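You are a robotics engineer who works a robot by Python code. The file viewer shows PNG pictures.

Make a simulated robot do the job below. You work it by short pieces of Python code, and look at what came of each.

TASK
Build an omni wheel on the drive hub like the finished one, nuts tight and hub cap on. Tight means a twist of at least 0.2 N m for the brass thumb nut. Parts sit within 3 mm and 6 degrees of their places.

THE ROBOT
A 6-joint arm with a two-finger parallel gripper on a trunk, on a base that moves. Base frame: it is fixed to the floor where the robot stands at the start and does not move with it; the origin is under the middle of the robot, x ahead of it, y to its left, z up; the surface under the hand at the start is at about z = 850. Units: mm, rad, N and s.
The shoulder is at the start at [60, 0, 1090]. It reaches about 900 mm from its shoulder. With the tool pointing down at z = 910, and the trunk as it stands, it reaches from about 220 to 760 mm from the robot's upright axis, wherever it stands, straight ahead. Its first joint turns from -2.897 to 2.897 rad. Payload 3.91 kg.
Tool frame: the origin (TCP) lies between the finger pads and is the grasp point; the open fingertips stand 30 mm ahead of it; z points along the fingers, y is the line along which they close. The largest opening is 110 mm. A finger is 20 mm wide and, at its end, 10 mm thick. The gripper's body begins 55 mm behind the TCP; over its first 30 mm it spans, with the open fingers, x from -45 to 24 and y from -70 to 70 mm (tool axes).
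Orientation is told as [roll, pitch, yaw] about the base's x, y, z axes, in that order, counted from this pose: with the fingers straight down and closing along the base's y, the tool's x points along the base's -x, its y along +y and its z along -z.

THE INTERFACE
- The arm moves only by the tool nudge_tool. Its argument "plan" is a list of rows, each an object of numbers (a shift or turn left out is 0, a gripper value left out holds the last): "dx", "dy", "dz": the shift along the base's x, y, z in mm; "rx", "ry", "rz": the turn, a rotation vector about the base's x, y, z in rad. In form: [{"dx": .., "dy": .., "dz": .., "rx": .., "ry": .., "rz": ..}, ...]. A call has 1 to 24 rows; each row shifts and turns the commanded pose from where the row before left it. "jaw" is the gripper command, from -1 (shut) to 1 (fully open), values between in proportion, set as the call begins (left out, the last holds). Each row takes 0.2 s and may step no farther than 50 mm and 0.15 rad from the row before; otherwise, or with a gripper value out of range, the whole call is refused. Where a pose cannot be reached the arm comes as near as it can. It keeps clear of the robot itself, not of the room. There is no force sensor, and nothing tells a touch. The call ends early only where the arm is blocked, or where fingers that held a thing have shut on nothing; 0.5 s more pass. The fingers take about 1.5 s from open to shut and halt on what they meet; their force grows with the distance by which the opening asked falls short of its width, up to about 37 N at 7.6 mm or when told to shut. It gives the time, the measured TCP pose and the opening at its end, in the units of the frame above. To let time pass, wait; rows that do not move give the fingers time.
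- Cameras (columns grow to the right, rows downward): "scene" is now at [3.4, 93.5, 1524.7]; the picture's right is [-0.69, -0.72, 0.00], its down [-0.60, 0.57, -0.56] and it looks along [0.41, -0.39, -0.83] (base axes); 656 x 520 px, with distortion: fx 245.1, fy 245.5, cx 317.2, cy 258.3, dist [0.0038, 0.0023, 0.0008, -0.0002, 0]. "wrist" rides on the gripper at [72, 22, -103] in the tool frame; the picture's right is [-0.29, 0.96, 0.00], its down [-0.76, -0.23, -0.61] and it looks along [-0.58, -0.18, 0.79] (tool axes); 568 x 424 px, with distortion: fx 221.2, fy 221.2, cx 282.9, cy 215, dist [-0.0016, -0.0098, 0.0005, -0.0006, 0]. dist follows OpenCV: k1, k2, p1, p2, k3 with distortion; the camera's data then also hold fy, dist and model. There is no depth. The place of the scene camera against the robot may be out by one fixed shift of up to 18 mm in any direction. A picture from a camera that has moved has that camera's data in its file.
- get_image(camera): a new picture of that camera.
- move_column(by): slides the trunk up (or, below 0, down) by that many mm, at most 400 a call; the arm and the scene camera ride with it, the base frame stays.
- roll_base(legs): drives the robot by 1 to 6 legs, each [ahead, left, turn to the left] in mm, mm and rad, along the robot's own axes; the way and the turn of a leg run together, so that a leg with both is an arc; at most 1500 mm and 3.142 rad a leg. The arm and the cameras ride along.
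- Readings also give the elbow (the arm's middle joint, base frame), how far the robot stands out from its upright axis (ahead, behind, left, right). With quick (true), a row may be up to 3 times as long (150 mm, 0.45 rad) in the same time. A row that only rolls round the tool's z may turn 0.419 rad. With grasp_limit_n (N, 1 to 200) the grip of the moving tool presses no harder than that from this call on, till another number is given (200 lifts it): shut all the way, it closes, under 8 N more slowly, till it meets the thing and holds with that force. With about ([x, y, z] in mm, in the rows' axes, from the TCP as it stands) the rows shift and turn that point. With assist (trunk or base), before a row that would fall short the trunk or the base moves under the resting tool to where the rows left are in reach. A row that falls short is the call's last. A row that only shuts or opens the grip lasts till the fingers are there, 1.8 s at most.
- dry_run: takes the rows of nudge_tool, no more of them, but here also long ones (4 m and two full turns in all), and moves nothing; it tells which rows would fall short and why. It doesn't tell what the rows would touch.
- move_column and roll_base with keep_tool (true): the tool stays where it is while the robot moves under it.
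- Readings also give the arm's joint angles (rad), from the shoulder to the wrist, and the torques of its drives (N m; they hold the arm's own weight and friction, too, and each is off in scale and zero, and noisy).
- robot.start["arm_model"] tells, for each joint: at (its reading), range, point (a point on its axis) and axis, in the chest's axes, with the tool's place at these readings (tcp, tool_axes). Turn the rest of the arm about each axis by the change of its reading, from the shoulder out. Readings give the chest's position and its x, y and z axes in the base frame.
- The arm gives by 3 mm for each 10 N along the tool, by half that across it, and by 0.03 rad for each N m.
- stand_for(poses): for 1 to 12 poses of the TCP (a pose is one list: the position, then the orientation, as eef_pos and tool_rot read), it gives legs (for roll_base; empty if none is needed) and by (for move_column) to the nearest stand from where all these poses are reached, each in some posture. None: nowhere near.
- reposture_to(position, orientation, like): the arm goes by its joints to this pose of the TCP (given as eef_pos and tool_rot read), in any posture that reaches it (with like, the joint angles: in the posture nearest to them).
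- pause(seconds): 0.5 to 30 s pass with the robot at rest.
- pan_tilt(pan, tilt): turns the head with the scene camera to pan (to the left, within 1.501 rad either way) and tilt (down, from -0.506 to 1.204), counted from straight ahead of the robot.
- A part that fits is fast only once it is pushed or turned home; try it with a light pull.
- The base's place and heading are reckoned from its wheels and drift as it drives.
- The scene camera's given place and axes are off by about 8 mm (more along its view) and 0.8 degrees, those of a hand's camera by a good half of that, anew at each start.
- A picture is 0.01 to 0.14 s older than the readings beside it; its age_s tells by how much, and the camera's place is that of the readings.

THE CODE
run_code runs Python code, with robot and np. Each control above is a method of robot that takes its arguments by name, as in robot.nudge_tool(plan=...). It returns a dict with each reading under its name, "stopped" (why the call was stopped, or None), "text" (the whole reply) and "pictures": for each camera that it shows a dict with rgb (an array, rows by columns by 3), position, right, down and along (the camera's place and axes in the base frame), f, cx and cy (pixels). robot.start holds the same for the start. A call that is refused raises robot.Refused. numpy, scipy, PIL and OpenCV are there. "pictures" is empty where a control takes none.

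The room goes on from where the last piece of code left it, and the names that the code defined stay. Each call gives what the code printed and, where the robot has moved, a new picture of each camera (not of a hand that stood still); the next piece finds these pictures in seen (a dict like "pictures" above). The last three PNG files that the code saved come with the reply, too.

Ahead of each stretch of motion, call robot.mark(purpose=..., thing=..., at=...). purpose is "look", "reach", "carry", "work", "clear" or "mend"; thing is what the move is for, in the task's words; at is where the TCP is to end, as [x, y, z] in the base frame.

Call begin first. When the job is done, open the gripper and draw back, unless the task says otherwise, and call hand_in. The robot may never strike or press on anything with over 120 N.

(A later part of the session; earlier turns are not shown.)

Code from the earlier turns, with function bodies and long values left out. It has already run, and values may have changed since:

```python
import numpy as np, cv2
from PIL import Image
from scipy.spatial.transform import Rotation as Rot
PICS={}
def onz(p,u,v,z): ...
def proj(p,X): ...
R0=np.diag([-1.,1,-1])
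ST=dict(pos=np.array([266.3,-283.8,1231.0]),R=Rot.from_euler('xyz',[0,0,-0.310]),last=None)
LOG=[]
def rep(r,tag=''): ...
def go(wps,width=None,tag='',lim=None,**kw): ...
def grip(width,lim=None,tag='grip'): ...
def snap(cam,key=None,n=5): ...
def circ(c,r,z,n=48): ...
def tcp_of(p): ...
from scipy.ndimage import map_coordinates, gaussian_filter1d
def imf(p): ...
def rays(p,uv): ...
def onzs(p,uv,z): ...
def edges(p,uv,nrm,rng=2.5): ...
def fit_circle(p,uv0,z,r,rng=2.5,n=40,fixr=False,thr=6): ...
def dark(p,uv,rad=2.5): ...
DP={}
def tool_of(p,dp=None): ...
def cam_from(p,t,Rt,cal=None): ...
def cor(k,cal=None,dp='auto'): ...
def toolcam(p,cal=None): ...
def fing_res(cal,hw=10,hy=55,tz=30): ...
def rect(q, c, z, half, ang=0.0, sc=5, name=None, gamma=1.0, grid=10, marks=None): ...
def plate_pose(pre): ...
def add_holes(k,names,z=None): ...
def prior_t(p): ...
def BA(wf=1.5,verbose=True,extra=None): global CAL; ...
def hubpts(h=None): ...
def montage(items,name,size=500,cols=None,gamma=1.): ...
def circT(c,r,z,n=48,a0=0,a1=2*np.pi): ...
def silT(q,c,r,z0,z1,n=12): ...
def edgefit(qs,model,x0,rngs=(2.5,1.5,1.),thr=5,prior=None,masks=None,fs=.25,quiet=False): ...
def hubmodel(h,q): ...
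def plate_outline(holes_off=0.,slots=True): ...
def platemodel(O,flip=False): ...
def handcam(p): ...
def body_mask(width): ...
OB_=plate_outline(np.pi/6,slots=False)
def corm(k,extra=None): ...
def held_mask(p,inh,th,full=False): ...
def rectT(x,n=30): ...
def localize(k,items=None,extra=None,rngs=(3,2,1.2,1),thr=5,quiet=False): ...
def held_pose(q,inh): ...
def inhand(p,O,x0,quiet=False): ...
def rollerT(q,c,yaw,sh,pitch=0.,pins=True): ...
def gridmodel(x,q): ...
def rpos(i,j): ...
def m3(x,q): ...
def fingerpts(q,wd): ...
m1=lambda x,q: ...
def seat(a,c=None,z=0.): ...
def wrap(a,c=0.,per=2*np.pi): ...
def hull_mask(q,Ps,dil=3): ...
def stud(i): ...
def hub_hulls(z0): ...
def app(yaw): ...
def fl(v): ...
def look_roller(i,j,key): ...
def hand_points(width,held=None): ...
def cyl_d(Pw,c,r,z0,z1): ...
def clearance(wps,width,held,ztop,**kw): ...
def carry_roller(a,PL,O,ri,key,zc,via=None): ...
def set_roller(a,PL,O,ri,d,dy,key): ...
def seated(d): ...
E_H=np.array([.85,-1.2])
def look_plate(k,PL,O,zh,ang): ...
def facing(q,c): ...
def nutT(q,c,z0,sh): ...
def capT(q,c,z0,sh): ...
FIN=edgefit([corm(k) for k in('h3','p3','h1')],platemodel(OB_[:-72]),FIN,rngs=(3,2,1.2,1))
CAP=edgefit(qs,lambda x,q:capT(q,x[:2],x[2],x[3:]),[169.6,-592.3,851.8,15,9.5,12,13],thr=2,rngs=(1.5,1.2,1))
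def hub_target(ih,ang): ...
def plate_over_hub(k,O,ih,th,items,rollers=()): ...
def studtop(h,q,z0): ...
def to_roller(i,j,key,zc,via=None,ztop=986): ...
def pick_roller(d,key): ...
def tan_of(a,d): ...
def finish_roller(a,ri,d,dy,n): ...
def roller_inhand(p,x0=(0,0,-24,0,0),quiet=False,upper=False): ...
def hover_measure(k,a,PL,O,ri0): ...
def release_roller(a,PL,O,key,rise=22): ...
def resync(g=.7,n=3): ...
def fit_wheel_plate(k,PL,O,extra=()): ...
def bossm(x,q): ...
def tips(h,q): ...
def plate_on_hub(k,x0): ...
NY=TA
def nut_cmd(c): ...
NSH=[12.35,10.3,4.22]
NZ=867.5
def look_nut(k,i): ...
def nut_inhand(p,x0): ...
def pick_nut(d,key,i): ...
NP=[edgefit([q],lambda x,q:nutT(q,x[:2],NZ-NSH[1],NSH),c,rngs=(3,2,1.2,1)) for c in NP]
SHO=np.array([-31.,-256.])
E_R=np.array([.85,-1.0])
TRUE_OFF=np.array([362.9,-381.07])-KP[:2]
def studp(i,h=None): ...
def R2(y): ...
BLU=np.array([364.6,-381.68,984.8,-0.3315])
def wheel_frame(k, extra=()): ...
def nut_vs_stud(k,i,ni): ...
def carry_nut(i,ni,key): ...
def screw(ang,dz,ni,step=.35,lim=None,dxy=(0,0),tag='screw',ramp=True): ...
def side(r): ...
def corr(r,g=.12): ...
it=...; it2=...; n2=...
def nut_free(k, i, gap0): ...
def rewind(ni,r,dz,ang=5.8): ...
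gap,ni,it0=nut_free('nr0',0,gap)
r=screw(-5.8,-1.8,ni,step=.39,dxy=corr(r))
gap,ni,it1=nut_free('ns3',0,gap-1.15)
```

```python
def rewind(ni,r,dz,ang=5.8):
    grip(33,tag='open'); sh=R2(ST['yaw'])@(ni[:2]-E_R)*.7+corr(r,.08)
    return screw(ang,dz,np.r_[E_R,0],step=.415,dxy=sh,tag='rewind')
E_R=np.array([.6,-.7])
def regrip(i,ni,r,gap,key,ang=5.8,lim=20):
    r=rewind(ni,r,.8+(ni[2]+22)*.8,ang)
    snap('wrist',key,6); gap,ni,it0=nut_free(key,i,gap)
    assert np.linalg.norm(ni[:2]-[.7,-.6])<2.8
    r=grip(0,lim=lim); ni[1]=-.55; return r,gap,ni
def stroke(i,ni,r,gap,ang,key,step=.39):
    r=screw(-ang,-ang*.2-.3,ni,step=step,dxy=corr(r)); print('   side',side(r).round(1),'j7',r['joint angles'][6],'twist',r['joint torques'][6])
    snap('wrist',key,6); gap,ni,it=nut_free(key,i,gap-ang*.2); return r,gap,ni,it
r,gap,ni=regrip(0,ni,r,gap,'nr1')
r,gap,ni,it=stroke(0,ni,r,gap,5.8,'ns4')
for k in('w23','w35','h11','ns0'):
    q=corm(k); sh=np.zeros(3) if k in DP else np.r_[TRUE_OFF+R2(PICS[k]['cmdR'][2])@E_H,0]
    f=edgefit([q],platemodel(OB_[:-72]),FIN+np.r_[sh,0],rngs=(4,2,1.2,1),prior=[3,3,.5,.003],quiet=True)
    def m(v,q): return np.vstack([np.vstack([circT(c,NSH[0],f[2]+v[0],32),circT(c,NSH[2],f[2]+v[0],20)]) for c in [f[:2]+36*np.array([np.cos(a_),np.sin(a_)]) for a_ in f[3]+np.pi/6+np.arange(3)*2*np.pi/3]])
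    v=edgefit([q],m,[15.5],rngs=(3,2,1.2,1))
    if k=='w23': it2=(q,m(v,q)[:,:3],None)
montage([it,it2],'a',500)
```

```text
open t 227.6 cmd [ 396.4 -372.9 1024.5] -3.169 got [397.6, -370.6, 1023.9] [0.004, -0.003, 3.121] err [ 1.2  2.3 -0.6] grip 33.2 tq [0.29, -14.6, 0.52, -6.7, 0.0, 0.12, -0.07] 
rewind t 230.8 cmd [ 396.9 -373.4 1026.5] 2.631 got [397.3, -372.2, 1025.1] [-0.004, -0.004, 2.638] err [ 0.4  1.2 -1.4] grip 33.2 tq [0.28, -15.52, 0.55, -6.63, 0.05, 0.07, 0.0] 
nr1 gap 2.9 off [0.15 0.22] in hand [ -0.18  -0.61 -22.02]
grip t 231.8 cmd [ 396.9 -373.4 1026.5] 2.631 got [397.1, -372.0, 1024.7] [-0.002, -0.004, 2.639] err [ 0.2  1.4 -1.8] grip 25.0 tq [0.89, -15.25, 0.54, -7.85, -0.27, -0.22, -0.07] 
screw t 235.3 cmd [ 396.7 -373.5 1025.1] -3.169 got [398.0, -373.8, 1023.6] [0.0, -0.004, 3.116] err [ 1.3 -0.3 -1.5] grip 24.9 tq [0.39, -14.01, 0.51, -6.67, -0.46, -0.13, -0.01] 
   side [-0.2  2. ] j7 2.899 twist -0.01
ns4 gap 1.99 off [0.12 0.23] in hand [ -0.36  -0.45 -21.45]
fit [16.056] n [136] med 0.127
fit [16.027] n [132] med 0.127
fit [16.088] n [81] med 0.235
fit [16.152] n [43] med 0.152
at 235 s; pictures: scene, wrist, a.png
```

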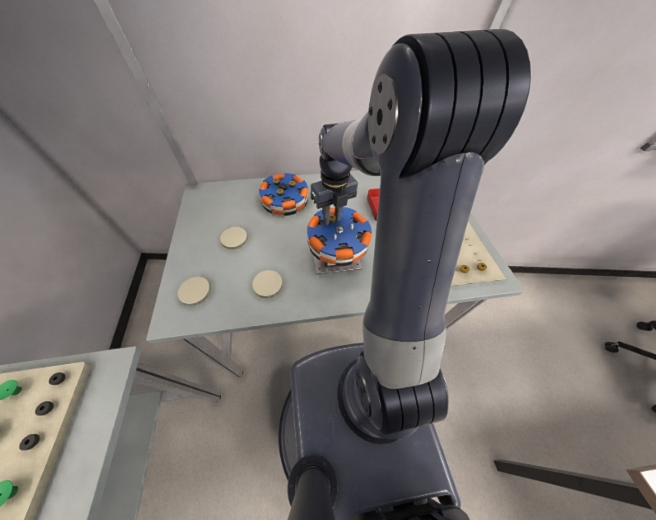

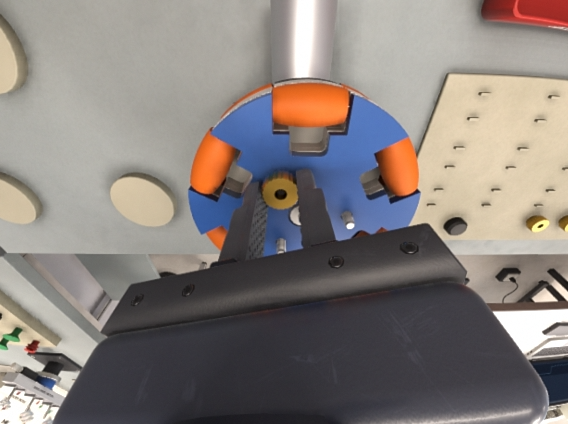

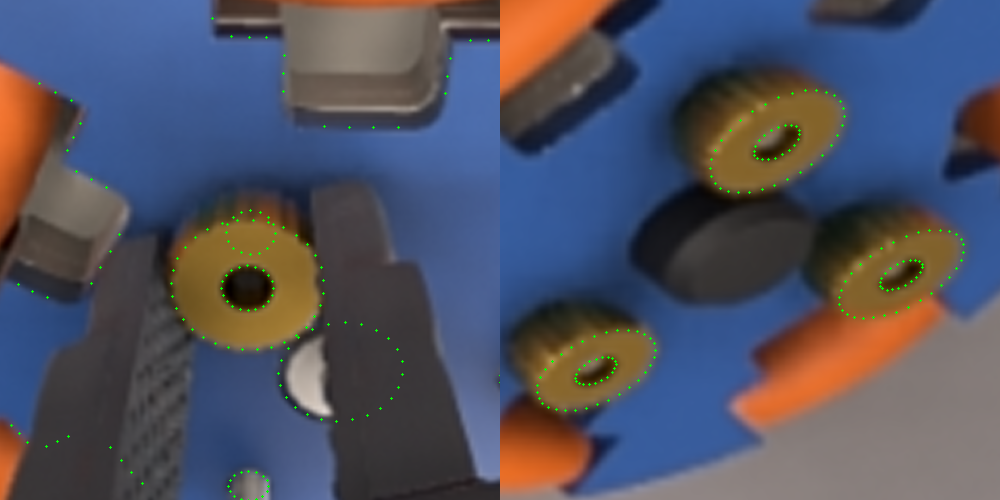

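```python
r,gap,ni=regrip(0,ni,r,gap,'nr2')
r,gap,ni,it=stroke(0,ni,r,gap,4.2,'ns5')
if abs(r['joint torques'][6])<.12:
    r,gap,ni,it=stroke(0,ni,r,gap,1.6,'ns6',step=.32)
montage([it],'a',500)
```

```text
open t 235.8 cmd [ 396.7 -373.5 1025.1] -3.169 got [397.9, -373.8, 1024.4] [0.0, -0.006, 3.116] err [ 1.2 -0.3 -0.7] grip 32.8 tq [-0.08, -15.01, 0.45, -6.54, -0.02, 0.03, -0.07] 
rewind t 239.1 cmd [ 397.3 -373.6 1026.3] 2.631 got [398.8, -373.5, 1025.4] [0.002, 0.0, 2.639] err [ 1.5  0.1 -0.9] grip 32.8 tq [-0.07, -15.41, 0.58, -6.03, 0.03, -0.02, 0.01] 
nr2 gap 1.78 off [0.13 0.2 ] in hand [  1.22  -0.56 -23.04]
grip t 240.0 cmd [ 397.3 -373.6 1026.3] 2.631 got [398.2, -373.4, 1025.0] [0.004, 0.002, 2.639] err [ 0.9  0.2 -1.3] grip 24.7 tq [-0.95, -15.97, 0.57, -7.35, 0.14, -0.46, 0.05] 
screw t 242.6 cmd [ 396.3 -372.8 1025.2] -1.569 got [397.5, -373.0, 1023.1] [0.005, -0.002, -1.569] err [ 1.2 -0.2 -2.1] grip 24.7 tq [0.22, -14.5, 0.5, -4.66, -0.13, 0.82, 0.02] 
   side [ 3.4 -0.3] j7 1.302 twist 0.02
ns5 gap 1.05 off [0.15 0.2 ] in hand [  0.58  -0.45 -22.36]
screw t 243.9 cmd [ 396.9 -372.6 1024.5] -3.169 got [397.1, -372.5, 1022.7] [0.001, 0.004, 3.116] err [ 0.2  0.1 -1.8] grip 24.6 tq [-0.53, -13.61, 0.57, -4.19, 0.51, 0.62, 0.01] 
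   side [ 1.9 -2.7] j7 2.901 twist 0.01
ns6 gap 0.69 off [0.12 0.22] in hand [  0.53  -0.42 -22.26]
at 244 s; pictures: scene, wrist, a.png
```

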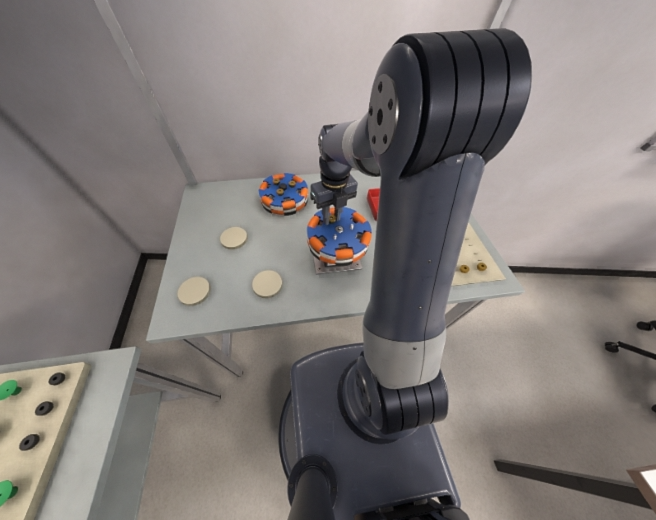

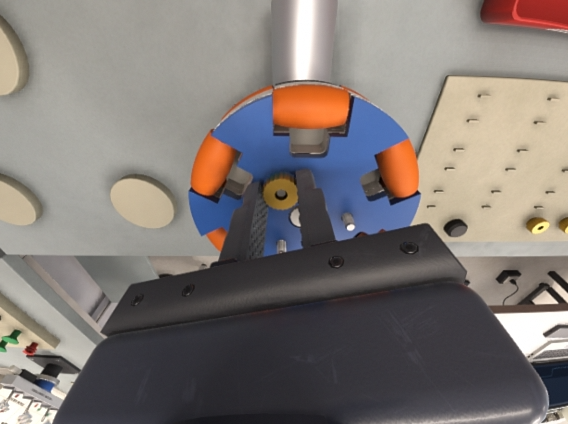

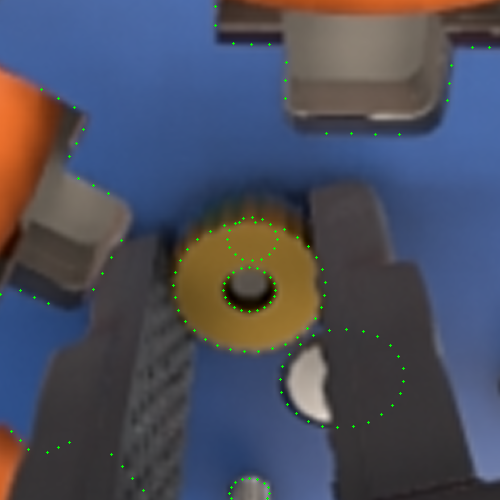

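```python
r,gap,ni=regrip(0,ni,r,gap,'nr3',ang=5.0)
tot=0
for k in range(6):
    r,gap,ni,it=stroke(0,ni,r,gap,.7,f'nt{k}',step=.24); tot+=.7
    if abs(r['joint torques'][6])>.14: break
print(tot); montage([it],'a',500)
```

```text
open t 244.5 cmd [ 396.9 -372.6 1024.5] -3.169 got [398.0, -370.6, 1022.2] [0.0, -0.006, 3.114] err [ 1.1  2.  -2.3] grip 32.6 tq [0.44, -15.57, 0.49, -6.06, 0.1, -0.03, -0.06] 
rewind t 247.6 cmd [ 397.1 -373.  1025.1] 1.831 got [397.2, -371.5, 1025.3] [0.003, -0.004, 1.842] err [0.1 1.5 0.2] grip 32.6 tq [-0.33, -15.08, 0.47, -6.6, -0.1, 0.14, 0.02] 
nr3 gap 0.85 off [0.21 0.15] in hand [ -0.16  -1.26 -22.94]
grip t 248.4 cmd [ 397.1 -373.  1025.1] 1.831 got [398.5, -372.3, 1023.6] [-0.002, 0.004, 1.837] err [ 1.4  0.7 -1.5] grip 25.2 tq [0.24, -15.42, 0.49, -6.14, -0.33, 0.39, -0.09] 
screw t 249.6 cmd [ 397.8 -373.1 1024.7] 1.131 got [399.0, -372.3, 1023.4] [-0.002, 0.004, 1.137] err [ 1.2  0.8 -1.3] grip 25.2 tq [0.54, -15.45, 0.54, -6.31, -0.24, 0.28, 0.01] 
   side [1.3 0.9] j7 -1.4 twist 0.01
nt0 gap 0.74 off [0.12 0.05] in hand [  0.35  -0.48 -22.29]
screw t 250.6 cmd [ 398.  -373.2 1024.3] 0.431 got [398.2, -372.8, 1023.5] [-0.002, 0.003, 0.436] err [ 0.2  0.4 -0.8] grip 25.2 tq [0.53, -13.99, 0.56, -5.21, -0.22, 0.44, 0.02] 
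   side [2.  0.6] j7 -0.7 twist 0.02
nt1 gap 0.42 off [0.09 0.12] in hand [  0.43  -0.51 -22.58]
screw t 251.8 cmd [ 398.1 -373.3 1023.8] -0.269 got [397.4, -373.6, 1023.5] [-0.006, 0.006, -0.264] err [-0.7 -0.3 -0.3] grip 24.8 tq [-1.32, -14.4, 0.49, -5.31, 0.36, 0.23, -0.01] 
   side [ 0.2 -2.3] j7 0.002 twist -0.01
nt2 gap 0.31 off [0.1  0.22] in hand [  1.74  -0.53 -22.42]
screw t 252.8 cmd [ 398.5 -372.8 1023.4] -0.969 got [397.8, -373.1, 1023.0] [-0.009, 0.0, -0.965] err [-0.7 -0.3 -0.4] grip 25.2 tq [-0.44, -14.95, 0.54, -6.13, 0.48, -0.26, -0.01] 
   side [-1.8 -1.5] j7 0.705 twist -0.01
nt3 gap 0.51 off [0.06 0.12] in hand [  1.69  -0.59 -21.61]
screw t 254.4 cmd [ 399.  -372.7 1022.9] -1.669 got [398.1, -370.2, 1023.2] [0.0, 0.0, -1.659] err [-0.9  2.5  0.3] grip 24.8 tq [1.45, -15.58, 0.51, -8.87, -0.28, -0.66, 0.04] 
   side [-2.4  2.6] j7 1.395 twist 0.04
nt4 gap 0.32 off [0.08 0.21] in hand [  2.87  -0.54 -21.23]
screw t 255.5 cmd [ 400.2 -373.  1022.5] -2.369 got [399.0, -371.8, 1022.7] [0.001, -0.002, -2.359] err [-1.2  1.2  0.2] grip 24.9 tq [0.66, -15.71, 0.5, -7.58, -0.04, -0.24, 0.09] 
   side [-1.   0.9] j7 2.098 twist 0.09
nt5 gap 0.21 off [0.12 0.17] in hand [  3.1   -0.59 -22.01]
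4.2
at 255 s; pictures: scene, wrist, a.png
```

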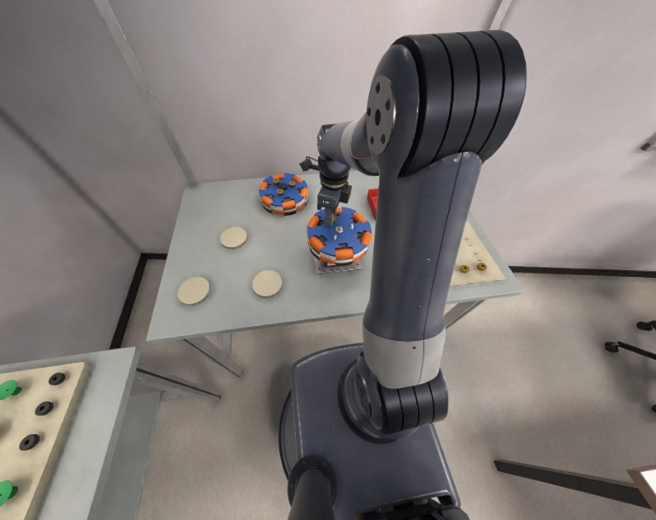

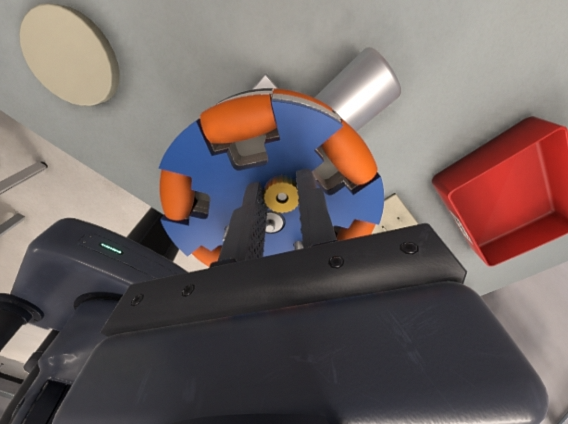

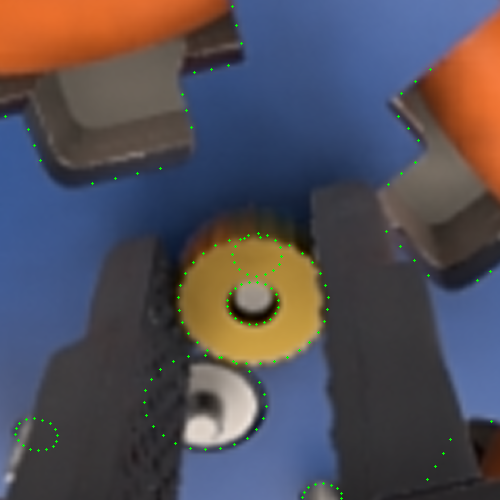

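```python
def twist(steps,lim=None,tag='twist'):
    a=dict(plan=[dict(rz=-float(s_)) for s_ in steps])
    if lim is not None: a['grasp_limit_n']=lim
    r=robot.nudge_tool(**a); ST['yaw']-=sum(steps); ST['R']=Rot.from_euler('z',ST['yaw']); rep(r,tag); print('   j7',r['joint angles'][6],'twist',r['joint torques'][6],'lag',round(wrap(r['tool_rot'][2]-ST['yaw']),4)); return r
r=twist([.02,.02,.015,.01,.01])
snap('wrist','nt6',6)
ims=[]
for k in('nt0','nt1','nt2','nt3','nt4','nt5'):
    q=handcam(PICS[k]); ims.append(rect(q,[1.5,-.55],-22,17,0,sc=11,grid=0,gamma=.8))
Image.fromarray(np.vstack([np.hstack(ims[:3]),np.hstack(ims[3:])])).save('a.png')
```

```text
twist t 256.7 cmd [ 400.2 -373.  1022.5] -2.444 got [398.8, -372.2, 1022.8] [-0.004, -0.005, -2.433] err [-1.4  0.8  0.3] grip 24.9 tq [-0.5, -14.95, 0.53, -7.56, 0.06, -0.51, 0.05] 
   j7 2.173 twist 0.05 lag 0.0107
at 257 s; pictures: scene, wrist, a.png
```

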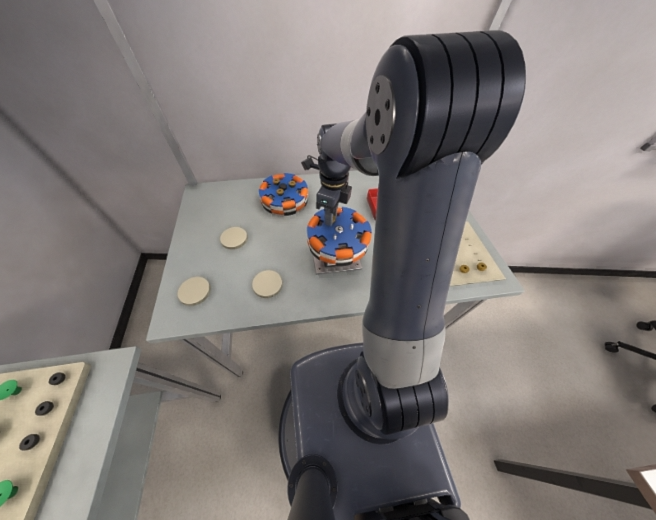

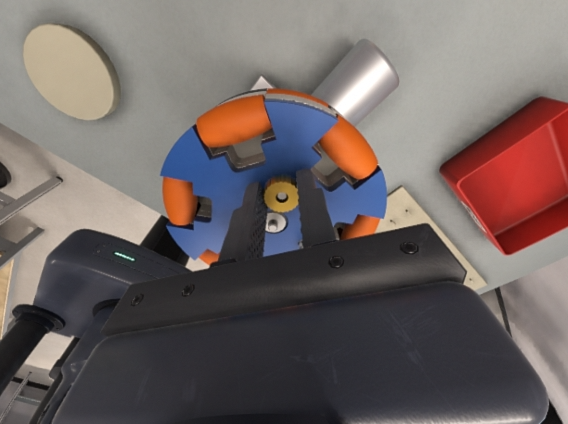

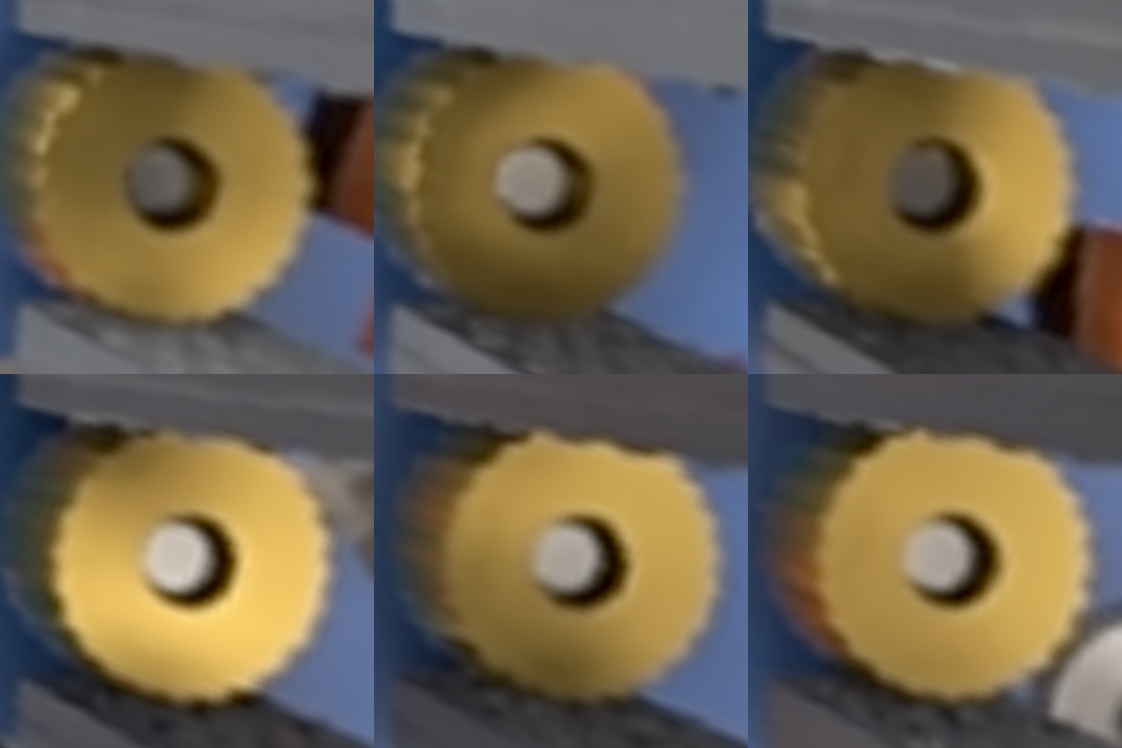

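```python
def knurl(k,ni,N=None):
    q=handcam(PICS[k]); f=fit_circle(q,proj(q,[ni])[0],ni[2],4.22,rng=2); c=onz(q,*f[0],ni[2])
    a=np.radians(np.arange(-110,56,.5)); im=imf(q); g=im[...,0]-im[...,2]
    v=0
    for r_ in(11.9,12.2,12.5,12.8):
        uv=proj(q,np.c_[c[0]+r_*np.cos(a),c[1]+r_*np.sin(a),np.full(len(a),c[2])]); v=v+map_coordinates(g,[uv[:,1],uv[:,0]],order=3)/4
    v=v-gaussian_filter1d(v,14); v*=np.hanning(len(a))**.4
    sp={n:(v*np.exp(-1j*n*a)).mean() for n in range(18,44)}; nb=max(sp,key=lambda n:abs(sp[n])); n=N or nb
    return nb,round(abs(sp[n]),2),round(float(np.degrees(-np.angle(sp[n]))/n),2)
for k,n_ in dict(ns0=[2.4,-.5,-21.1],ns1=[2.6,-.5,-21.1],ns2=[2.6,-.5,-21.1],nr2=[1.2,-.5,-23],ns5=[.58,-.5,-22.3],ns6=[.53,-.5,-22.3],nt0=[.35,-.5,-22.3],nt1=[.43,-.5,-22.6],nt2=[1.74,-.5,-22.4],nt3=[1.69,-.5,-21.6],nt4=[2.87,-.5,-21.2],nt5=[3.1,-.5,-22],nt6=[3.1,-.5,-22]).items():
    print(k,knurl(k,np.array(n_)),knurl(k,np.array(n_),30)[1:],PICS[k]['grip_width'])
nut_free('nt6',0,.2);
print([ (l[3]['joint torques'][6]) for l in LOG[-40:]])
```

```text
ns0 (23, np.float64(0.82), -3.21) (np.float64(0.1), 3.75) 25.0
ns1 (24, np.float64(0.95), -3.4) (np.float64(0.05), -0.36) 25.2
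ns2 (23, np.float64(0.77), -3.01) (np.float64(0.02), 5.4) 25.2
nr2 (24, np.float64(0.79), 2.37) (np.float64(0.03), 0.39) 32.8
ns5 (24, np.float64(0.74), 1.52) (np.float64(0.05), -3.94) 24.7
ns6 (24, np.float64(0.78), 2.51) (np.float64(0.03), -3.62) 24.6
nt0 (24, np.float64(0.56), 0.72) (np.float64(0.06), 5.36) 25.2
nt1 (23, np.float64(0.68), 0.81) (np.float64(0.03), -0.48) 25.2
nt2 (24, np.float64(0.81), -1.56) (np.float64(0.03), 3.12) 24.8
nt3 (24, np.float64(1.02), -4.83) (np.float64(0.06), -3.64) 25.2
nt4 (24, np.float64(0.92), 3.16) (np.float64(0.02), 4.0) 24.8
nt5 (24, np.float64(0.85), -1.65) (np.float64(0.07), 2.09) 24.9
nt6 (24, np.float64(0.81), 1.89) (np.float64(0.04), 3.22) 24.9
nt6 gap 0.24 off [0.11 0.17] in hand [  2.69  -0.55 -22.05]
[0.01, -0.06, -0.03, 0.2, 0.04, 0.07, 0.03, 0.02, 0.0, 0.0, -0.02, 0.03, -0.01, -0.07, 0.02, 0.0, 0.04, -0.01, -0.04, -0.08, 0.02, -0.07, 0.0, -0.07, -0.01, -0.07, 0.01, 0.05, 0.02, 0.01, -0.06, 0.02, -0.09, 0.01, 0.02, -0.01, -0.01, 0.04, 0.09, 0.05]
at 257 s; pictures: none, as the robot has not moved
```

```python
r=grip(0,lim=200)
snap('wrist','nt7',6); print(knurl('nt7',np.array([2.7,-.55,-22.05]),24))
r=twist([.1])
snap('wrist','nt8',6); print(knurl('nt8',np.array([2.7,-.55,-22.05]),24))
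r=twist([.1])
snap('wrist','nt9',6); print(knurl('nt9',np.array([2.7,-.55,-22.05]),24))
```

```text
grip t 257.1 cmd [ 400.2 -373.  1022.5] -2.444 got [398.9, -372.2, 1022.7] [-0.002, -0.006, -2.438] err [-1.3  0.8  0.2] grip 25.1 tq [0.81, -14.95, 0.6, -7.45, -0.17, -0.37, 0.14] 
(24, np.float64(0.81), 2.18)
twist t 257.9 cmd [ 400.2 -373.  1022.5] -2.544 got [399.1, -372.2, 1023.0] [0.001, -0.002, -2.536] err [-1.1  0.8  0.5] grip 24.7 tq [0.68, -14.67, 0.48, -7.23, -0.25, -0.42, 0.1] 
   j7 2.271 twist 0.1 lag 0.0077
(24, np.float64(0.74), 7.49)
twist t 258.4 cmd [ 400.2 -373.  1022.5] -2.644 got [399.1, -372.4, 1022.9] [-0.002, -0.004, -2.637] err [-1.1  0.6  0.4] grip 24.1 tq [0.96, -14.53, 0.49, -7.13, -0.14, -0.36, 0.16] 
   j7 2.368 twist 0.16 lag 0.0067
(23, np.float64(0.86), -2.04)
at 258 s; pictures: scene, wrist
```

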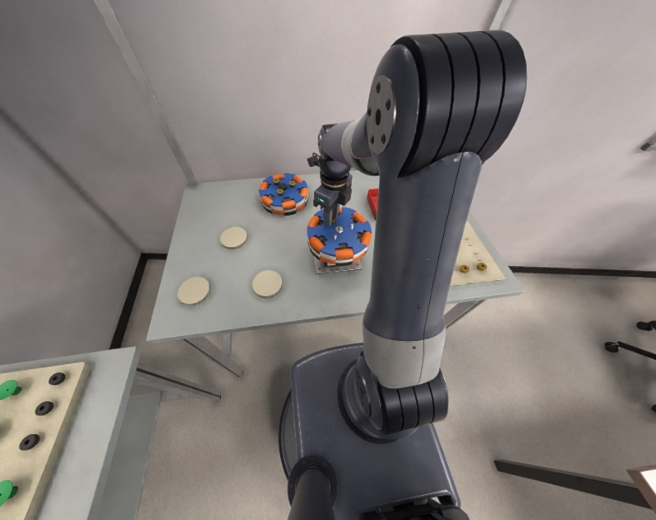

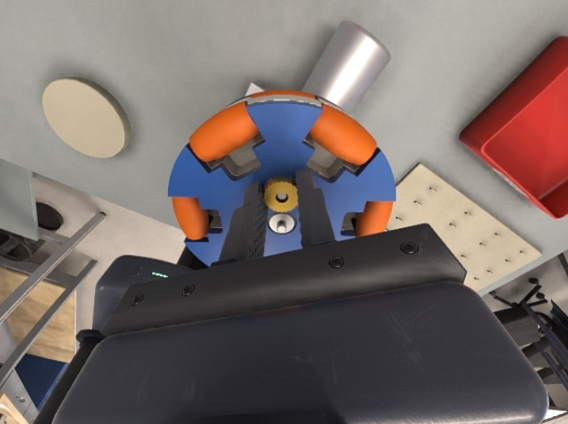

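```python
for k in range(4):
    r=twist([.1])
    snap('wrist','nt10',6); print(knurl('nt10',np.array([2.7,-.55,-22.05]),24))
    if r['joint torques'][6]>.33: break
```

```text
twist t 258.9 cmd [ 400.2 -373.  1022.5] -2.744 got [399.5, -372.4, 1022.9] [-0.001, -0.004, -2.729] err [-0.7  0.6  0.4] grip 24.1 tq [-0.05, -14.29, 0.51, -7.04, 0.21, -0.3, 0.35] 
   j7 2.463 twist 0.35 lag 0.0147
(24, np.float64(0.83), 1.93)
at 259 s; pictures: scene, wrist
```

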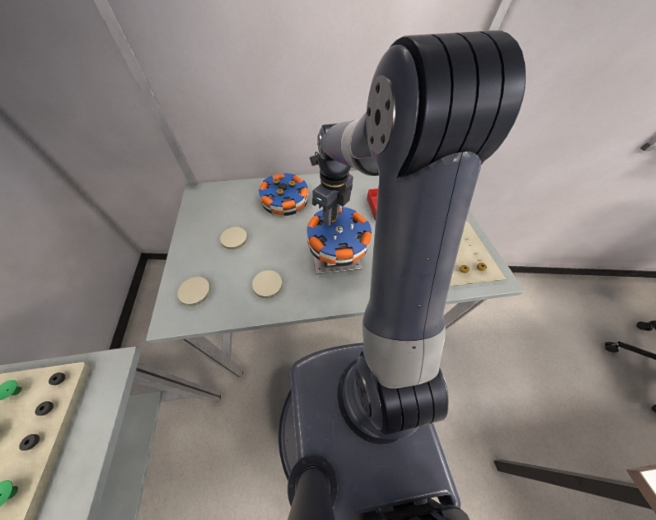

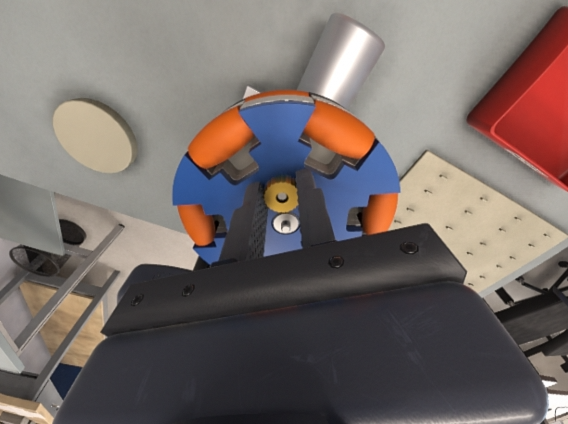

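```python
NUTS_ON=[0]
def to_tray_part(c,thing,key,items,wd=36,zg=889):
    p0=ST['pos'].copy(); robot.mark(purpose="clear",thing="brass thumb nut",at=fl([p0[0],p0[1],1050]))
    grip(wd,tag='open'); resync(.6); p0=ST['pos'].copy(); y0=ST['yaw']
    c=np.r_[c[:2],0]+[-1.2,1.2,0]; robot.mark(purpose="reach",thing=thing,at=fl([c[0],c[1],zg]))
    m=.5*(p0+c); w=[((p0[0],p0[1],1058),y0),((m[0],m[1],1052),y0+.6*(NY-y0)),((c[0],c[1],985),NY),((c[0],c[1],915),NY)]; kw=dict(blend=[16,60,50],w=.148,vend=12)
    cl=clearance(w,wd,None,1001,**kw); assert cl[3:].min()>8
    go(w,tag='over part',**kw); snap('wrist',key,8); q=cor(key)
    localize(key,['tray'],np.vstack([capT(q,CAP[:2],CAP[2],CAP[3:])]+[nutT(q,c_,NZ-NSH[1],NSH) for c_ in items]),rngs=(5,3,2,1.2,1),thr=3)
to_tray_part(NP[1],"brass thumb nut",'n1',NP[1:])
d=look_nut('n1',1); assert np.linalg.norm(d[:2])<4
ni,it0=pick_nut(d,'nk1',1); assert 23.5<ST['last']['grip_width']<26
d,it=carry_nut(1,ni,'nh1'); n2,it2=nut_inhand(PICS['nh1'],ni); montage([it0,it,it2],'a',400,cols=3)
```

```text
open t 260.0 cmd [ 400.2 -373.  1022.5] -2.744 got [398.3, -373.0, 1021.6] [-0.002, -0.003, -2.736] err [-1.9  0.  -0.9] grip 36.3 tq [-0.33, -15.63, 0.47, -6.23, -0.03, -0.02, 0.02] 
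rows 25 stud clr 13.0 wheel clr [ -7   8  25  25  24  24  23  23  22  23  31  42  56  73  93 115 125 140 160 182 202 218 228 230 230]
over part t 266.5 cmd [ 136.7 -715.6  915. ] -0.322 got [138.4, -713.6, 914.0] [-0.002, 0.004, -0.318] err [ 1.7  2.  -1. ] grip 36.3 tq [0.05, -18.94, 0.51, -5.13, -0.02, 0.01, -0.02] 
loc n1 t [ 139.9  -714.69  912.95] [-0.0035  0.0038 -0.3185] t-cmd [ 3.25  0.96 -2.05] dp [ 0.0572  0.398  -1.9588  0.0002 -0.0001 -0.0013] n 250 med 0.12
nut [ 137.87 -716.85] d [ -2.54  -1.25 -23.75]
down t 267.6 cmd [ 134.4 -716.8  891.3] -0.322 got [135.4, -716.3, 890.9] [0.0, 0.005, -0.318] err [ 1.   0.5 -0.4] grip 36.3 tq [-0.11, -19.62, 0.47, -5.34, -0.03, 0.01, -0.03] 
grip t 268.4 cmd [ 134.4 -716.8  891.3] -0.322 got [133.9, -715.6, 891.2] [0.0, 0.005, -0.318] err [-0.5  1.2 -0.1] grip 24.7 tq [-0.04, -19.01, 0.53, -5.29, -0.02, 0.01, -0.02] 
loc nk1 t [ 135.75 -716.65  889.49] [-0.0025  0.005  -0.3193] t-cmd [ 1.38  0.13 -1.77] dp [ 0.4179  1.1224 -1.3439  0.0001  0.0005 -0.0001] n 174 med 0.12
fit [  3.463  -0.899 -24.095] n [41] med 0.136
rows 29 stud clr 10.0 wheel clr [231 230 228 227 228 232 240 248 254 251 239 221 199 175 150 125 101  78  56  39  26  22  22  22  22  23  21   9   4]
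hover nut t 275.7 cmd [ 341.3 -354.8 1044.5] 2.64 got [339.5, -353.9, 1043.9] [0.003, 0.001, 2.643] err [-1.8  0.9 -0.6] grip 24.7 tq [-0.32, -12.71, 0.53, -6.25, -0.08, -0.05, 0.02] 
[-0.049, 0.372, 0.0, 1.707, -0.002, 1.061, -2.902]
nh1 wheel shift [-1.69  2.77 -0.54] stud-nut [1.16 0.21] gap under nut 19.39
fit [  3.365  -0.907 -24.071] n [36] med 0.124
at 276 s; pictures: scene, wrist, a.png
```

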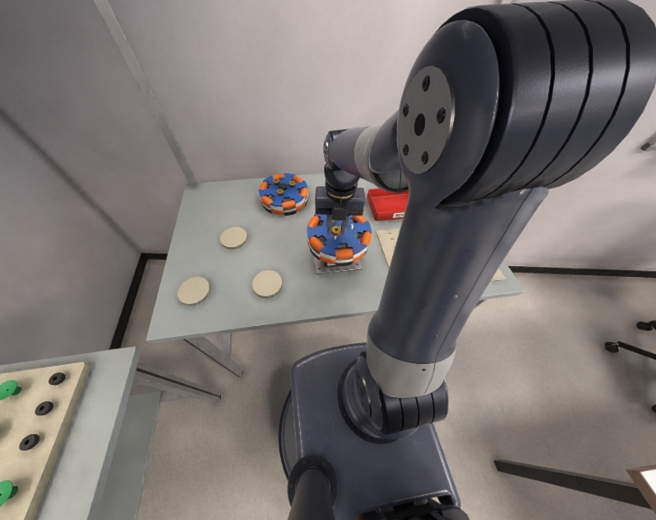

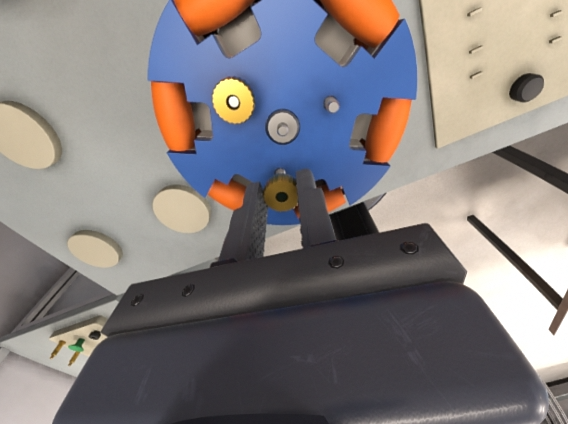

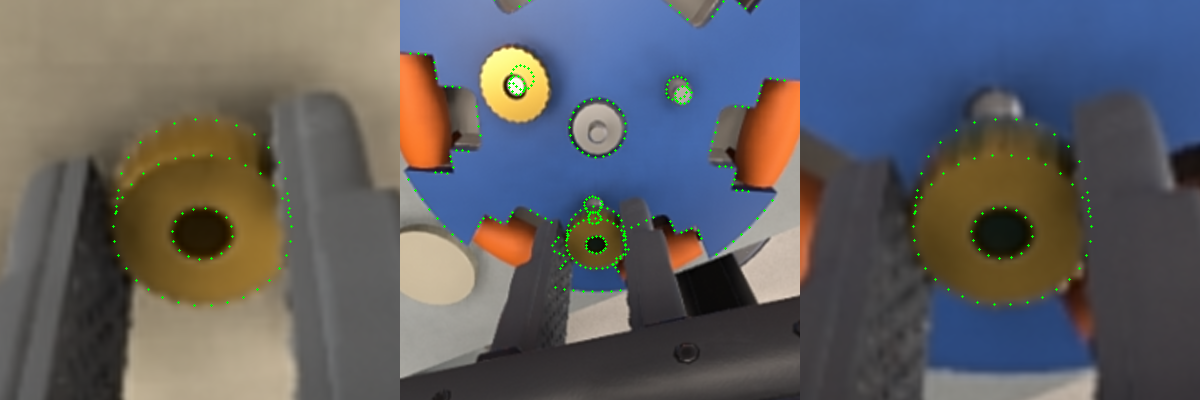

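```python
def nut_inhand(p,x0):
    q=handcam(p); q['mask']=cv2.erode(body_mask(float(p['grip_width'])+1),np.ones((3,3),np.uint8)); z=x0[2]
    m=lambda x,q:np.vstack([circT(x[:2],x[2],z,40),circT(x[:2],NSH[2],z,24)])
    x=edgefit([q],m,[x0[0],x0[1],NSH[0]],rngs=(4,2.5,1.5,1)); return np.r_[x[:2],z],(q,m(x,q)[:,:3],(281,190,40))
ni,_=nut_inhand(PICS['nk1'],[2.2,-.5,-22.0]); n2,_=nut_inhand(PICS['nh1'],ni)
d,it=nut_vs_stud('nh1',1,ni)
def nut_on(i,ni,d,key):
    p0=ST['pos'].copy(); t=p0[:2]+d[:2]
    go([((t[0],t[1],p0[2]-3),None),((t[0],t[1],p0[2]+d[2]+9.5),None)],tag='on stud',blend=1,v=4,acc=5,vend=4)
    snap('wrist',key,8); n2,it2=nut_inhand(PICS[key],ni); d,it=nut_vs_stud(key,i,ni)
    assert -d[2]<11.3 and np.linalg.norm(n2-ni)<.6
    p0=ST['pos'].copy(); t=p0[:2]+d[:2]*.5+corr(ST['last'],.1)
    r=go([((t[0],t[1],p0[2]+d[2]+5.1-2),None)],tag='on thread',v=4,acc=5,vend=4); print(side(r).round(1))
    snap('wrist',key+'b',8); n2,it2=nut_inhand(PICS[key+'b'],ni); d,it=nut_vs_stud(key+'b',i,ni); return r,d,[it,it2]
r,d,its=nut_on(1,ni,d,'np1'); montage(its,'a',500)
```

```text
fit [ 2.143 -0.502 12.054] n [44] med 0.093
fit [ 2.005 -0.483 12.4  ] n [45] med 0.128
nh1 wheel shift [-1.69  2.77 -0.54] stud-nut [0.19 1.18] gap under nut 21.49
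on stud t 277.0 cmd [ 341.5 -353.6 1032.5] 2.64 got [339.7, -352.9, 1032.7] [0.005, 0.001, 2.643] err [-1.8  0.7  0.2] grip 24.7 tq [-0.83, -12.66, 0.41, -6.1, 0.38, -0.05, -0.06] 
fit [ 2.06  -0.518 12.374] n [45] med 0.11
np1 wheel shift [-2.14  2.77  0.82] stud-nut [-0.86 -0.8 ] gap under nut 9.48
on thread t 277.6 cmd [ 341.  -354.2 1026.1] 2.64 got [340.0, -354.1, 1028.1] [0.003, -0.001, 2.643] err [-1.   0.1  2. ] grip 24.7 tq [0.5, -10.66, 0.58, -6.32, 0.02, -0.32, -0.07] 
[-1.4  0.7]
fit [ 1.999 -0.424 12.342] n [45] med 0.126
np1b wheel shift [-0.98  2.43 -0.69] stud-nut [-0.47 -0.02] gap under nut 5.89
at 278 s; pictures: scene, wrist, a.png
```

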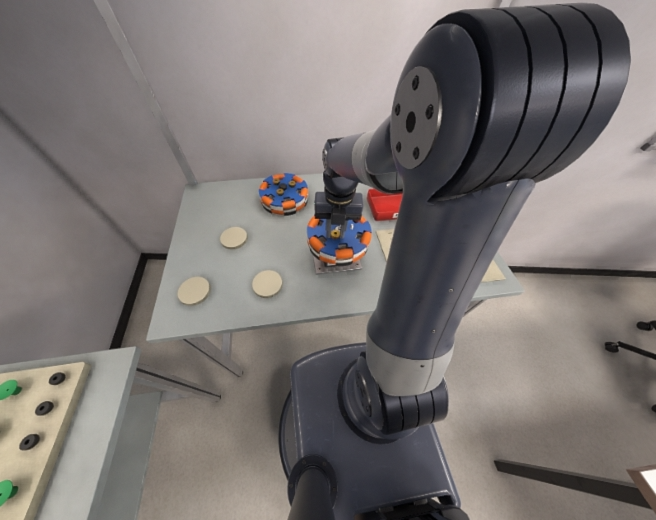

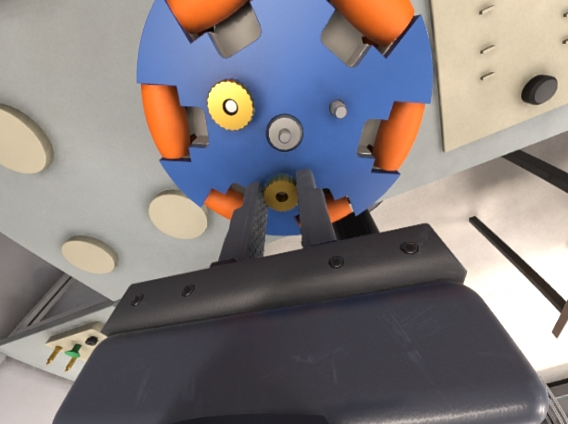

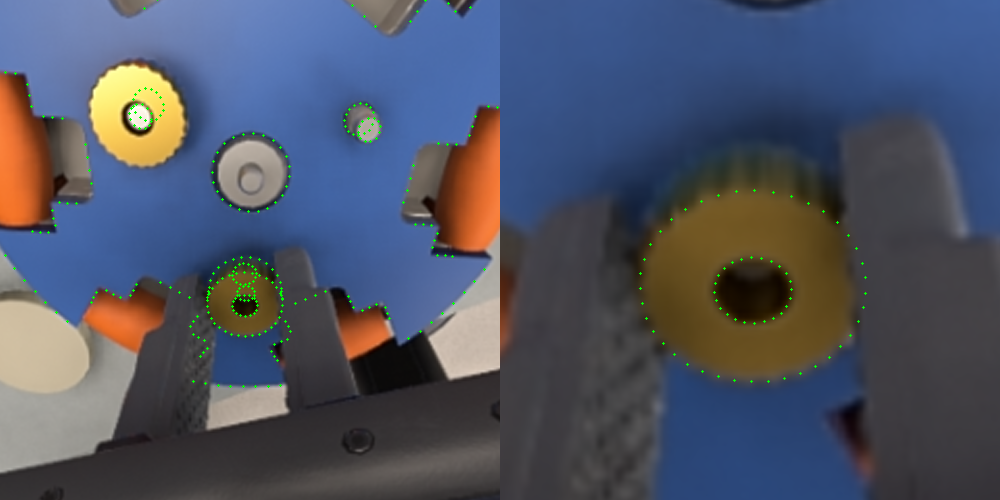

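```python
def run_down(i,ni,r,pre):
    robot.mark(purpose="work",thing="brass thumb nut",at=fl(ST['pos']-[0,0,4]))
    gap,_,_=nut_free(pre+'b',i,5.3); its=[]
    for k in range(4):
        if k: r,gap,ni=regrip(i,ni,r,gap,f'{pre}r{k}',lim=200)
        g0=gap; r,gap,ni,it=stroke(i,ni,r,gap,5.8,f'{pre}s{k}',step=.415); its.append(it)
        if not(.6<g0-gap<1.8) or r['joint torques'][6]>.14 or gap<1.2: break
    return r,gap,ni,its
r,gap,ni,its=run_down(1,ni,r,'np1'); montage(its,'a',300,cols=4)
```

```text
np1b gap 5.11 off [0.24 0.27] in hand [  2.48  -0.57 -22.78]
screw t 280.8 cmd [ 340.9 -353.4 1024.7] -3.16 got [340.0, -354.5, 1028.1] [0.002, -0.003, 3.13] err [-0.9 -1.1  3.4] grip 24.7 tq [-0.84, -9.6, 0.53, -5.37, 0.3, -0.27, 0.03] 
   side [-1.7 -1.3] j7 2.901 twist 0.03
np1s0 gap 3.87 off [0.11 0.25] in hand [  2.48  -0.53 -22.71]
open t 281.4 cmd [ 340.9 -353.4 1024.7] -3.16 got [340.5, -352.8, 1024.6] [0.002, -0.004, 3.127] err [-0.4  0.6 -0.1] grip 33.1 tq [-0.18, -12.78, 0.51, -5.79, 0.03, 0.0, -0.07] 
rewind t 284.6 cmd [ 339.5 -353.6 1024.9] 2.64 got [340.0, -353.5, 1024.9] [0.0, 0.0, 2.648] err [0.5 0.1 0. ] grip 33.1 tq [-0.21, -12.67, 0.56, -5.82, 0.01, -0.05, 0.03] 
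np1r1 gap 4.08 off [0.26 0.25] in hand [  1.25  -0.56 -20.63]
grip t 285.2 cmd [ 339.5 -353.6 1024.9] 2.64 got [340.3, -353.6, 1025.4] [0.0, 0.001, 2.646] err [ 0.8 -0.   0.5] grip 24.8 tq [0.32, -12.16, 0.51, -4.93, -0.2, 0.27, 0.02] 
screw t 288.5 cmd [ 339.6 -353.2 1023.4] -3.16 got [340.1, -353.1, 1025.1] [0.001, -0.002, 3.125] err [0.5 0.1 1.7] grip 24.3 tq [-0.72, -11.57, 0.57, -6.35, 0.4, -0.36, -0.05] 
   side [-2.2 -1.4] j7 2.902 twist -0.05
np1s1 gap 2.82 off [0.13 0.24] in hand [  1.66  -0.54 -21.27]
open t 289.0 cmd [ 339.6 -353.2 1023.4] -3.16 got [339.8, -353.0, 1024.7] [0.001, -0.002, 3.128] err [0.2 0.2 1.3] grip 32.8 tq [0.39, -12.26, 0.56, -5.99, 0.02, 0.06, -0.07] 
rewind t 292.3 cmd [ 338.7 -353.4 1024.8] 2.64 got [337.7, -353.2, 1025.4] [-0.003, -0.005, 2.65] err [-1.   0.2  0.6] grip 32.8 tq [0.04, -12.42, 0.56, -5.71, 0.02, 0.11, -0.03] 
np1r2 gap 3.13 off [0.44 0.21] in hand [  0.31  -1.34 -21.78]
grip t 292.8 cmd [ 338.7 -353.4 1024.8] 2.64 got [338.7, -353.2, 1025.1] [-0.003, 0.003, 2.649] err [0.  0.2 0.3] grip 24.6 tq [0.29, -12.02, 0.55, -6.01, -0.14, 0.15, 0.03] 
screw t 296.0 cmd [ 338.7 -353.4 1023.4] -3.16 got [338.6, -352.9, 1024.3] [0.001, 0.004, 3.124] err [-0.1  0.5  0.9] grip 24.6 tq [0.34, -11.05, 0.6, -3.97, -0.38, 0.25, 0.01] 
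   side [1.3 1.3] j7 2.901 twist 0.01
np1s2 gap 1.57 off [0.13 0.27] in hand [  0.87  -0.57 -21.84]
open t 296.6 cmd [ 338.7 -353.4 1023.4] -3.16 got [335.9, -353.9, 1022.5] [0.003, 0.002, 3.123] err [-2.8 -0.5 -0.9] grip 33.4 tq [-0.05, -12.19, 0.46, -6.18, 0.07, -0.01, -0.06] 
rewind t 299.8 cmd [ 338.6 -353.4 1024.3] 2.64 got [337.8, -352.2, 1024.2] [0.0, -0.003, 2.649] err [-0.8  1.2 -0.1] grip 33.4 tq [-0.23, -12.67, 0.43, -5.8, 0.06, -0.05, 0.02] 
np1r3 gap 1.74 off [0.3 0.2] in hand [ -0.38  -0.62 -22.03]
grip t 300.4 cmd [ 338.6 -353.4 1024.3] 2.64 got [338.5, -352.8, 1024.3] [0.0, -0.003, 2.649] err [-0.1  0.6  0. ] grip 24.4 tq [0.63, -11.9, 0.47, -6.22, -0.18, 0.1, -0.07] 
screw t 303.6 cmd [ 338.4 -353.7 1022.8] -3.16 got [337.7, -353.5, 1023.6] [-0.001, -0.001, 3.124] err [-0.7  0.2  0.8] grip 24.4 tq [0.75, -11.82, 0.41, -5.11, -0.39, 0.29, 0.02] 
   side [1.5 1.6] j7 2.897 twist 0.02
np1s3 gap 0.4 off [0.12 0.2 ] in hand [  0.1   -0.57 -22.86]
at 304 s; pictures: scene, wrist, a.png
```

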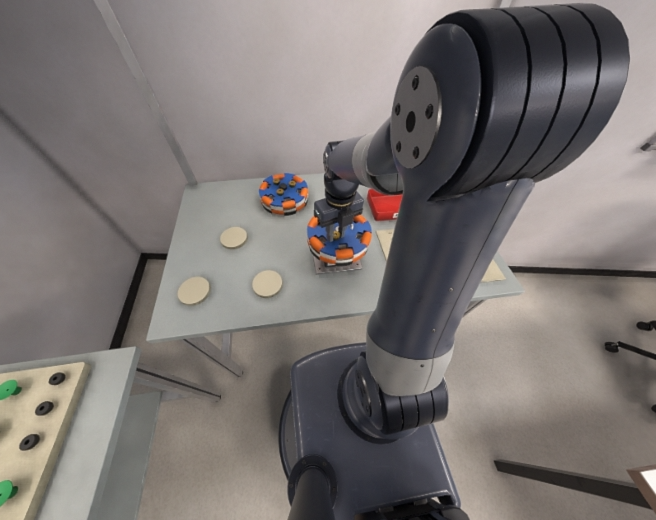

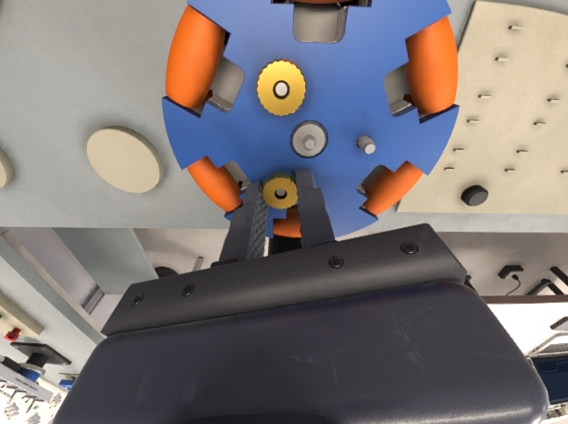

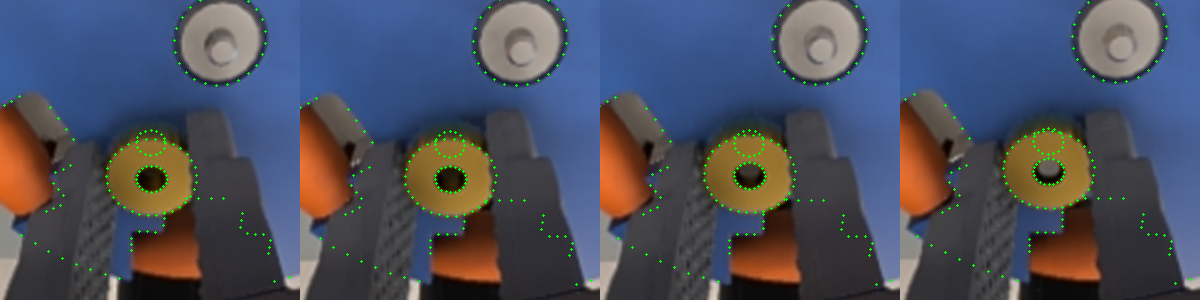

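```python
def tighten(i,ni,r,gap,pre,first=1.3):
    r,gap,ni=regrip(i,ni,r,gap,pre+'r4',ang=3.7,lim=200)
    r,gap,ni,it=stroke(i,ni,r,gap,first,pre+'s4',step=.33); ph=knurl(pre+'s4',ni,24); print(ph); seated_=r['joint torques'][6]>.12
    while r['joint torques'][6]<.31 and r['joint angles'][6]<2.8:
        r=twist([.1 if seated_ else .2]); snap('wrist',pre+'t',6); p2=knurl(pre+'t',ni,24); print('   knurl',p2)
        seated_=seated_ or r['joint torques'][6]>.12 or abs(wrap(p2[2]-ph[2],0,15))>2
    return r,gap,ni
r,gap,ni=tighten(1,ni,r,gap,'np1')
```

```text
open t 304.2 cmd [ 338.4 -353.7 1022.8] -3.16 got [337.7, -354.8, 1022.9] [-0.001, -0.001, 3.121] err [-0.7 -1.1  0.1] grip 33.1 tq [-0.11, -12.11, 0.46, -6.14, -0.04, 0.01, -0.06] 
rewind t 306.5 cmd [ 338.9 -353.7 1022.9] 0.54 got [337.8, -354.2, 1022.3] [0.002, -0.003, 0.544] err [-1.1 -0.5 -0.6] grip 33.1 tq [-0.03, -11.74, 0.53, -6.02, -0.04, -0.01, 0.01] 
np1r4 gap 1.1 off [ 0.11 -0.07] in hand [  1.7    0.01 -21.08]
grip t 307.0 cmd [ 338.9 -353.7 1022.9] 0.54 got [338.2, -354.6, 1022.1] [0.002, -0.003, 0.544] err [-0.7 -0.9 -0.8] grip 24.5 tq [-0.2, -12.02, 0.55, -6.12, 0.17, 0.27, -0.03] 
screw t 308.3 cmd [ 339.  -352.5 1022.4] -0.76 got [338.2, -353.0, 1022.7] [0.0, -0.002, -0.758] err [-0.8 -0.5  0.3] grip 24.4 tq [-0.79, -13.32, 0.51, -6.43, 0.43, 0.37, 0.03] 
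   side [ 0.8 -2.4] j7 0.503 twist 0.03
np1s4 gap 0.7 off [0.17 0.2 ] in hand [  1.59  -0.49 -21.54]
(23, np.float64(0.94), -2.8)
twist t 308.9 cmd [ 339.  -352.5 1022.4] -0.96 got [338.3, -352.9, 1022.7] [0.004, -0.003, -0.954] err [-0.7 -0.4  0.3] grip 24.4 tq [0.2, -13.46, 0.52, -6.6, -0.25, 0.57, 0.03] 
   j7 0.7 twist 0.03 lag 0.0062
   knurl (24, np.float64(0.93), -2.75)
twist t 309.5 cmd [ 339.  -352.5 1022.4] -1.16 got [338.5, -352.8, 1022.7] [0.0, -0.002, -1.157] err [-0.5 -0.3  0.3] grip 24.4 tq [0.6, -13.82, 0.46, -7.91, -0.33, -0.14, -0.01] 
   j7 0.901 twist -0.01 lag 0.0032
   knurl (23, np.float64(0.93), -3.02)
twist t 310.0 cmd [ 339.  -352.5 1022.4] -1.36 got [338.6, -352.7, 1022.7] [0.002, -0.001, -1.349] err [-0.4 -0.2  0.3] grip 24.4 tq [-0.68, -13.65, 0.49, -7.36, 0.16, 0.27, 0.07] 
   j7 1.094 twist 0.07 lag 0.0112
   knurl (23, np.float64(0.81), -3.24)
twist t 310.5 cmd [ 339.  -352.5 1022.4] -1.56 got [339.3, -352.2, 1023.0] [0.0, -0.001, -1.552] err [0.3 0.3 0.6] grip 24.4 tq [0.46, -14.02, 0.48, -6.63, 0.03, 0.33, 0.22] 
   j7 1.297 twist 0.22 lag 0.0082
   knurl (23, np.float64(0.83), -0.99)
twist t 311.1 cmd [ 339.  -352.5 1022.4] -1.66 got [339.4, -352.0, 1023.0] [-0.001, -0.002, -1.645] err [0.4 0.5 0.6] grip 24.4 tq [-0.28, -12.89, 0.47, -6.07, 0.55, 0.19, 0.2] 
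   j7 1.393 twist 0.2 lag 0.0152
   knurl (23, np.float64(0.83), 0.63)
twist t 311.6 cmd [ 339.  -352.5 1022.4] -1.76 got [339.5, -351.9, 1023.1] [-0.001, -0.003, -1.747] err [0.5 0.6 0.7] grip 24.5 tq [0.55, -13.21, 0.5, -5.51, 0.08, 0.38, 0.37] 
   j7 1.494 twist 0.37 lag 0.0132
   knurl (24, np.float64(0.8), 2.1)
at 312 s; pictures: scene, wrist
```

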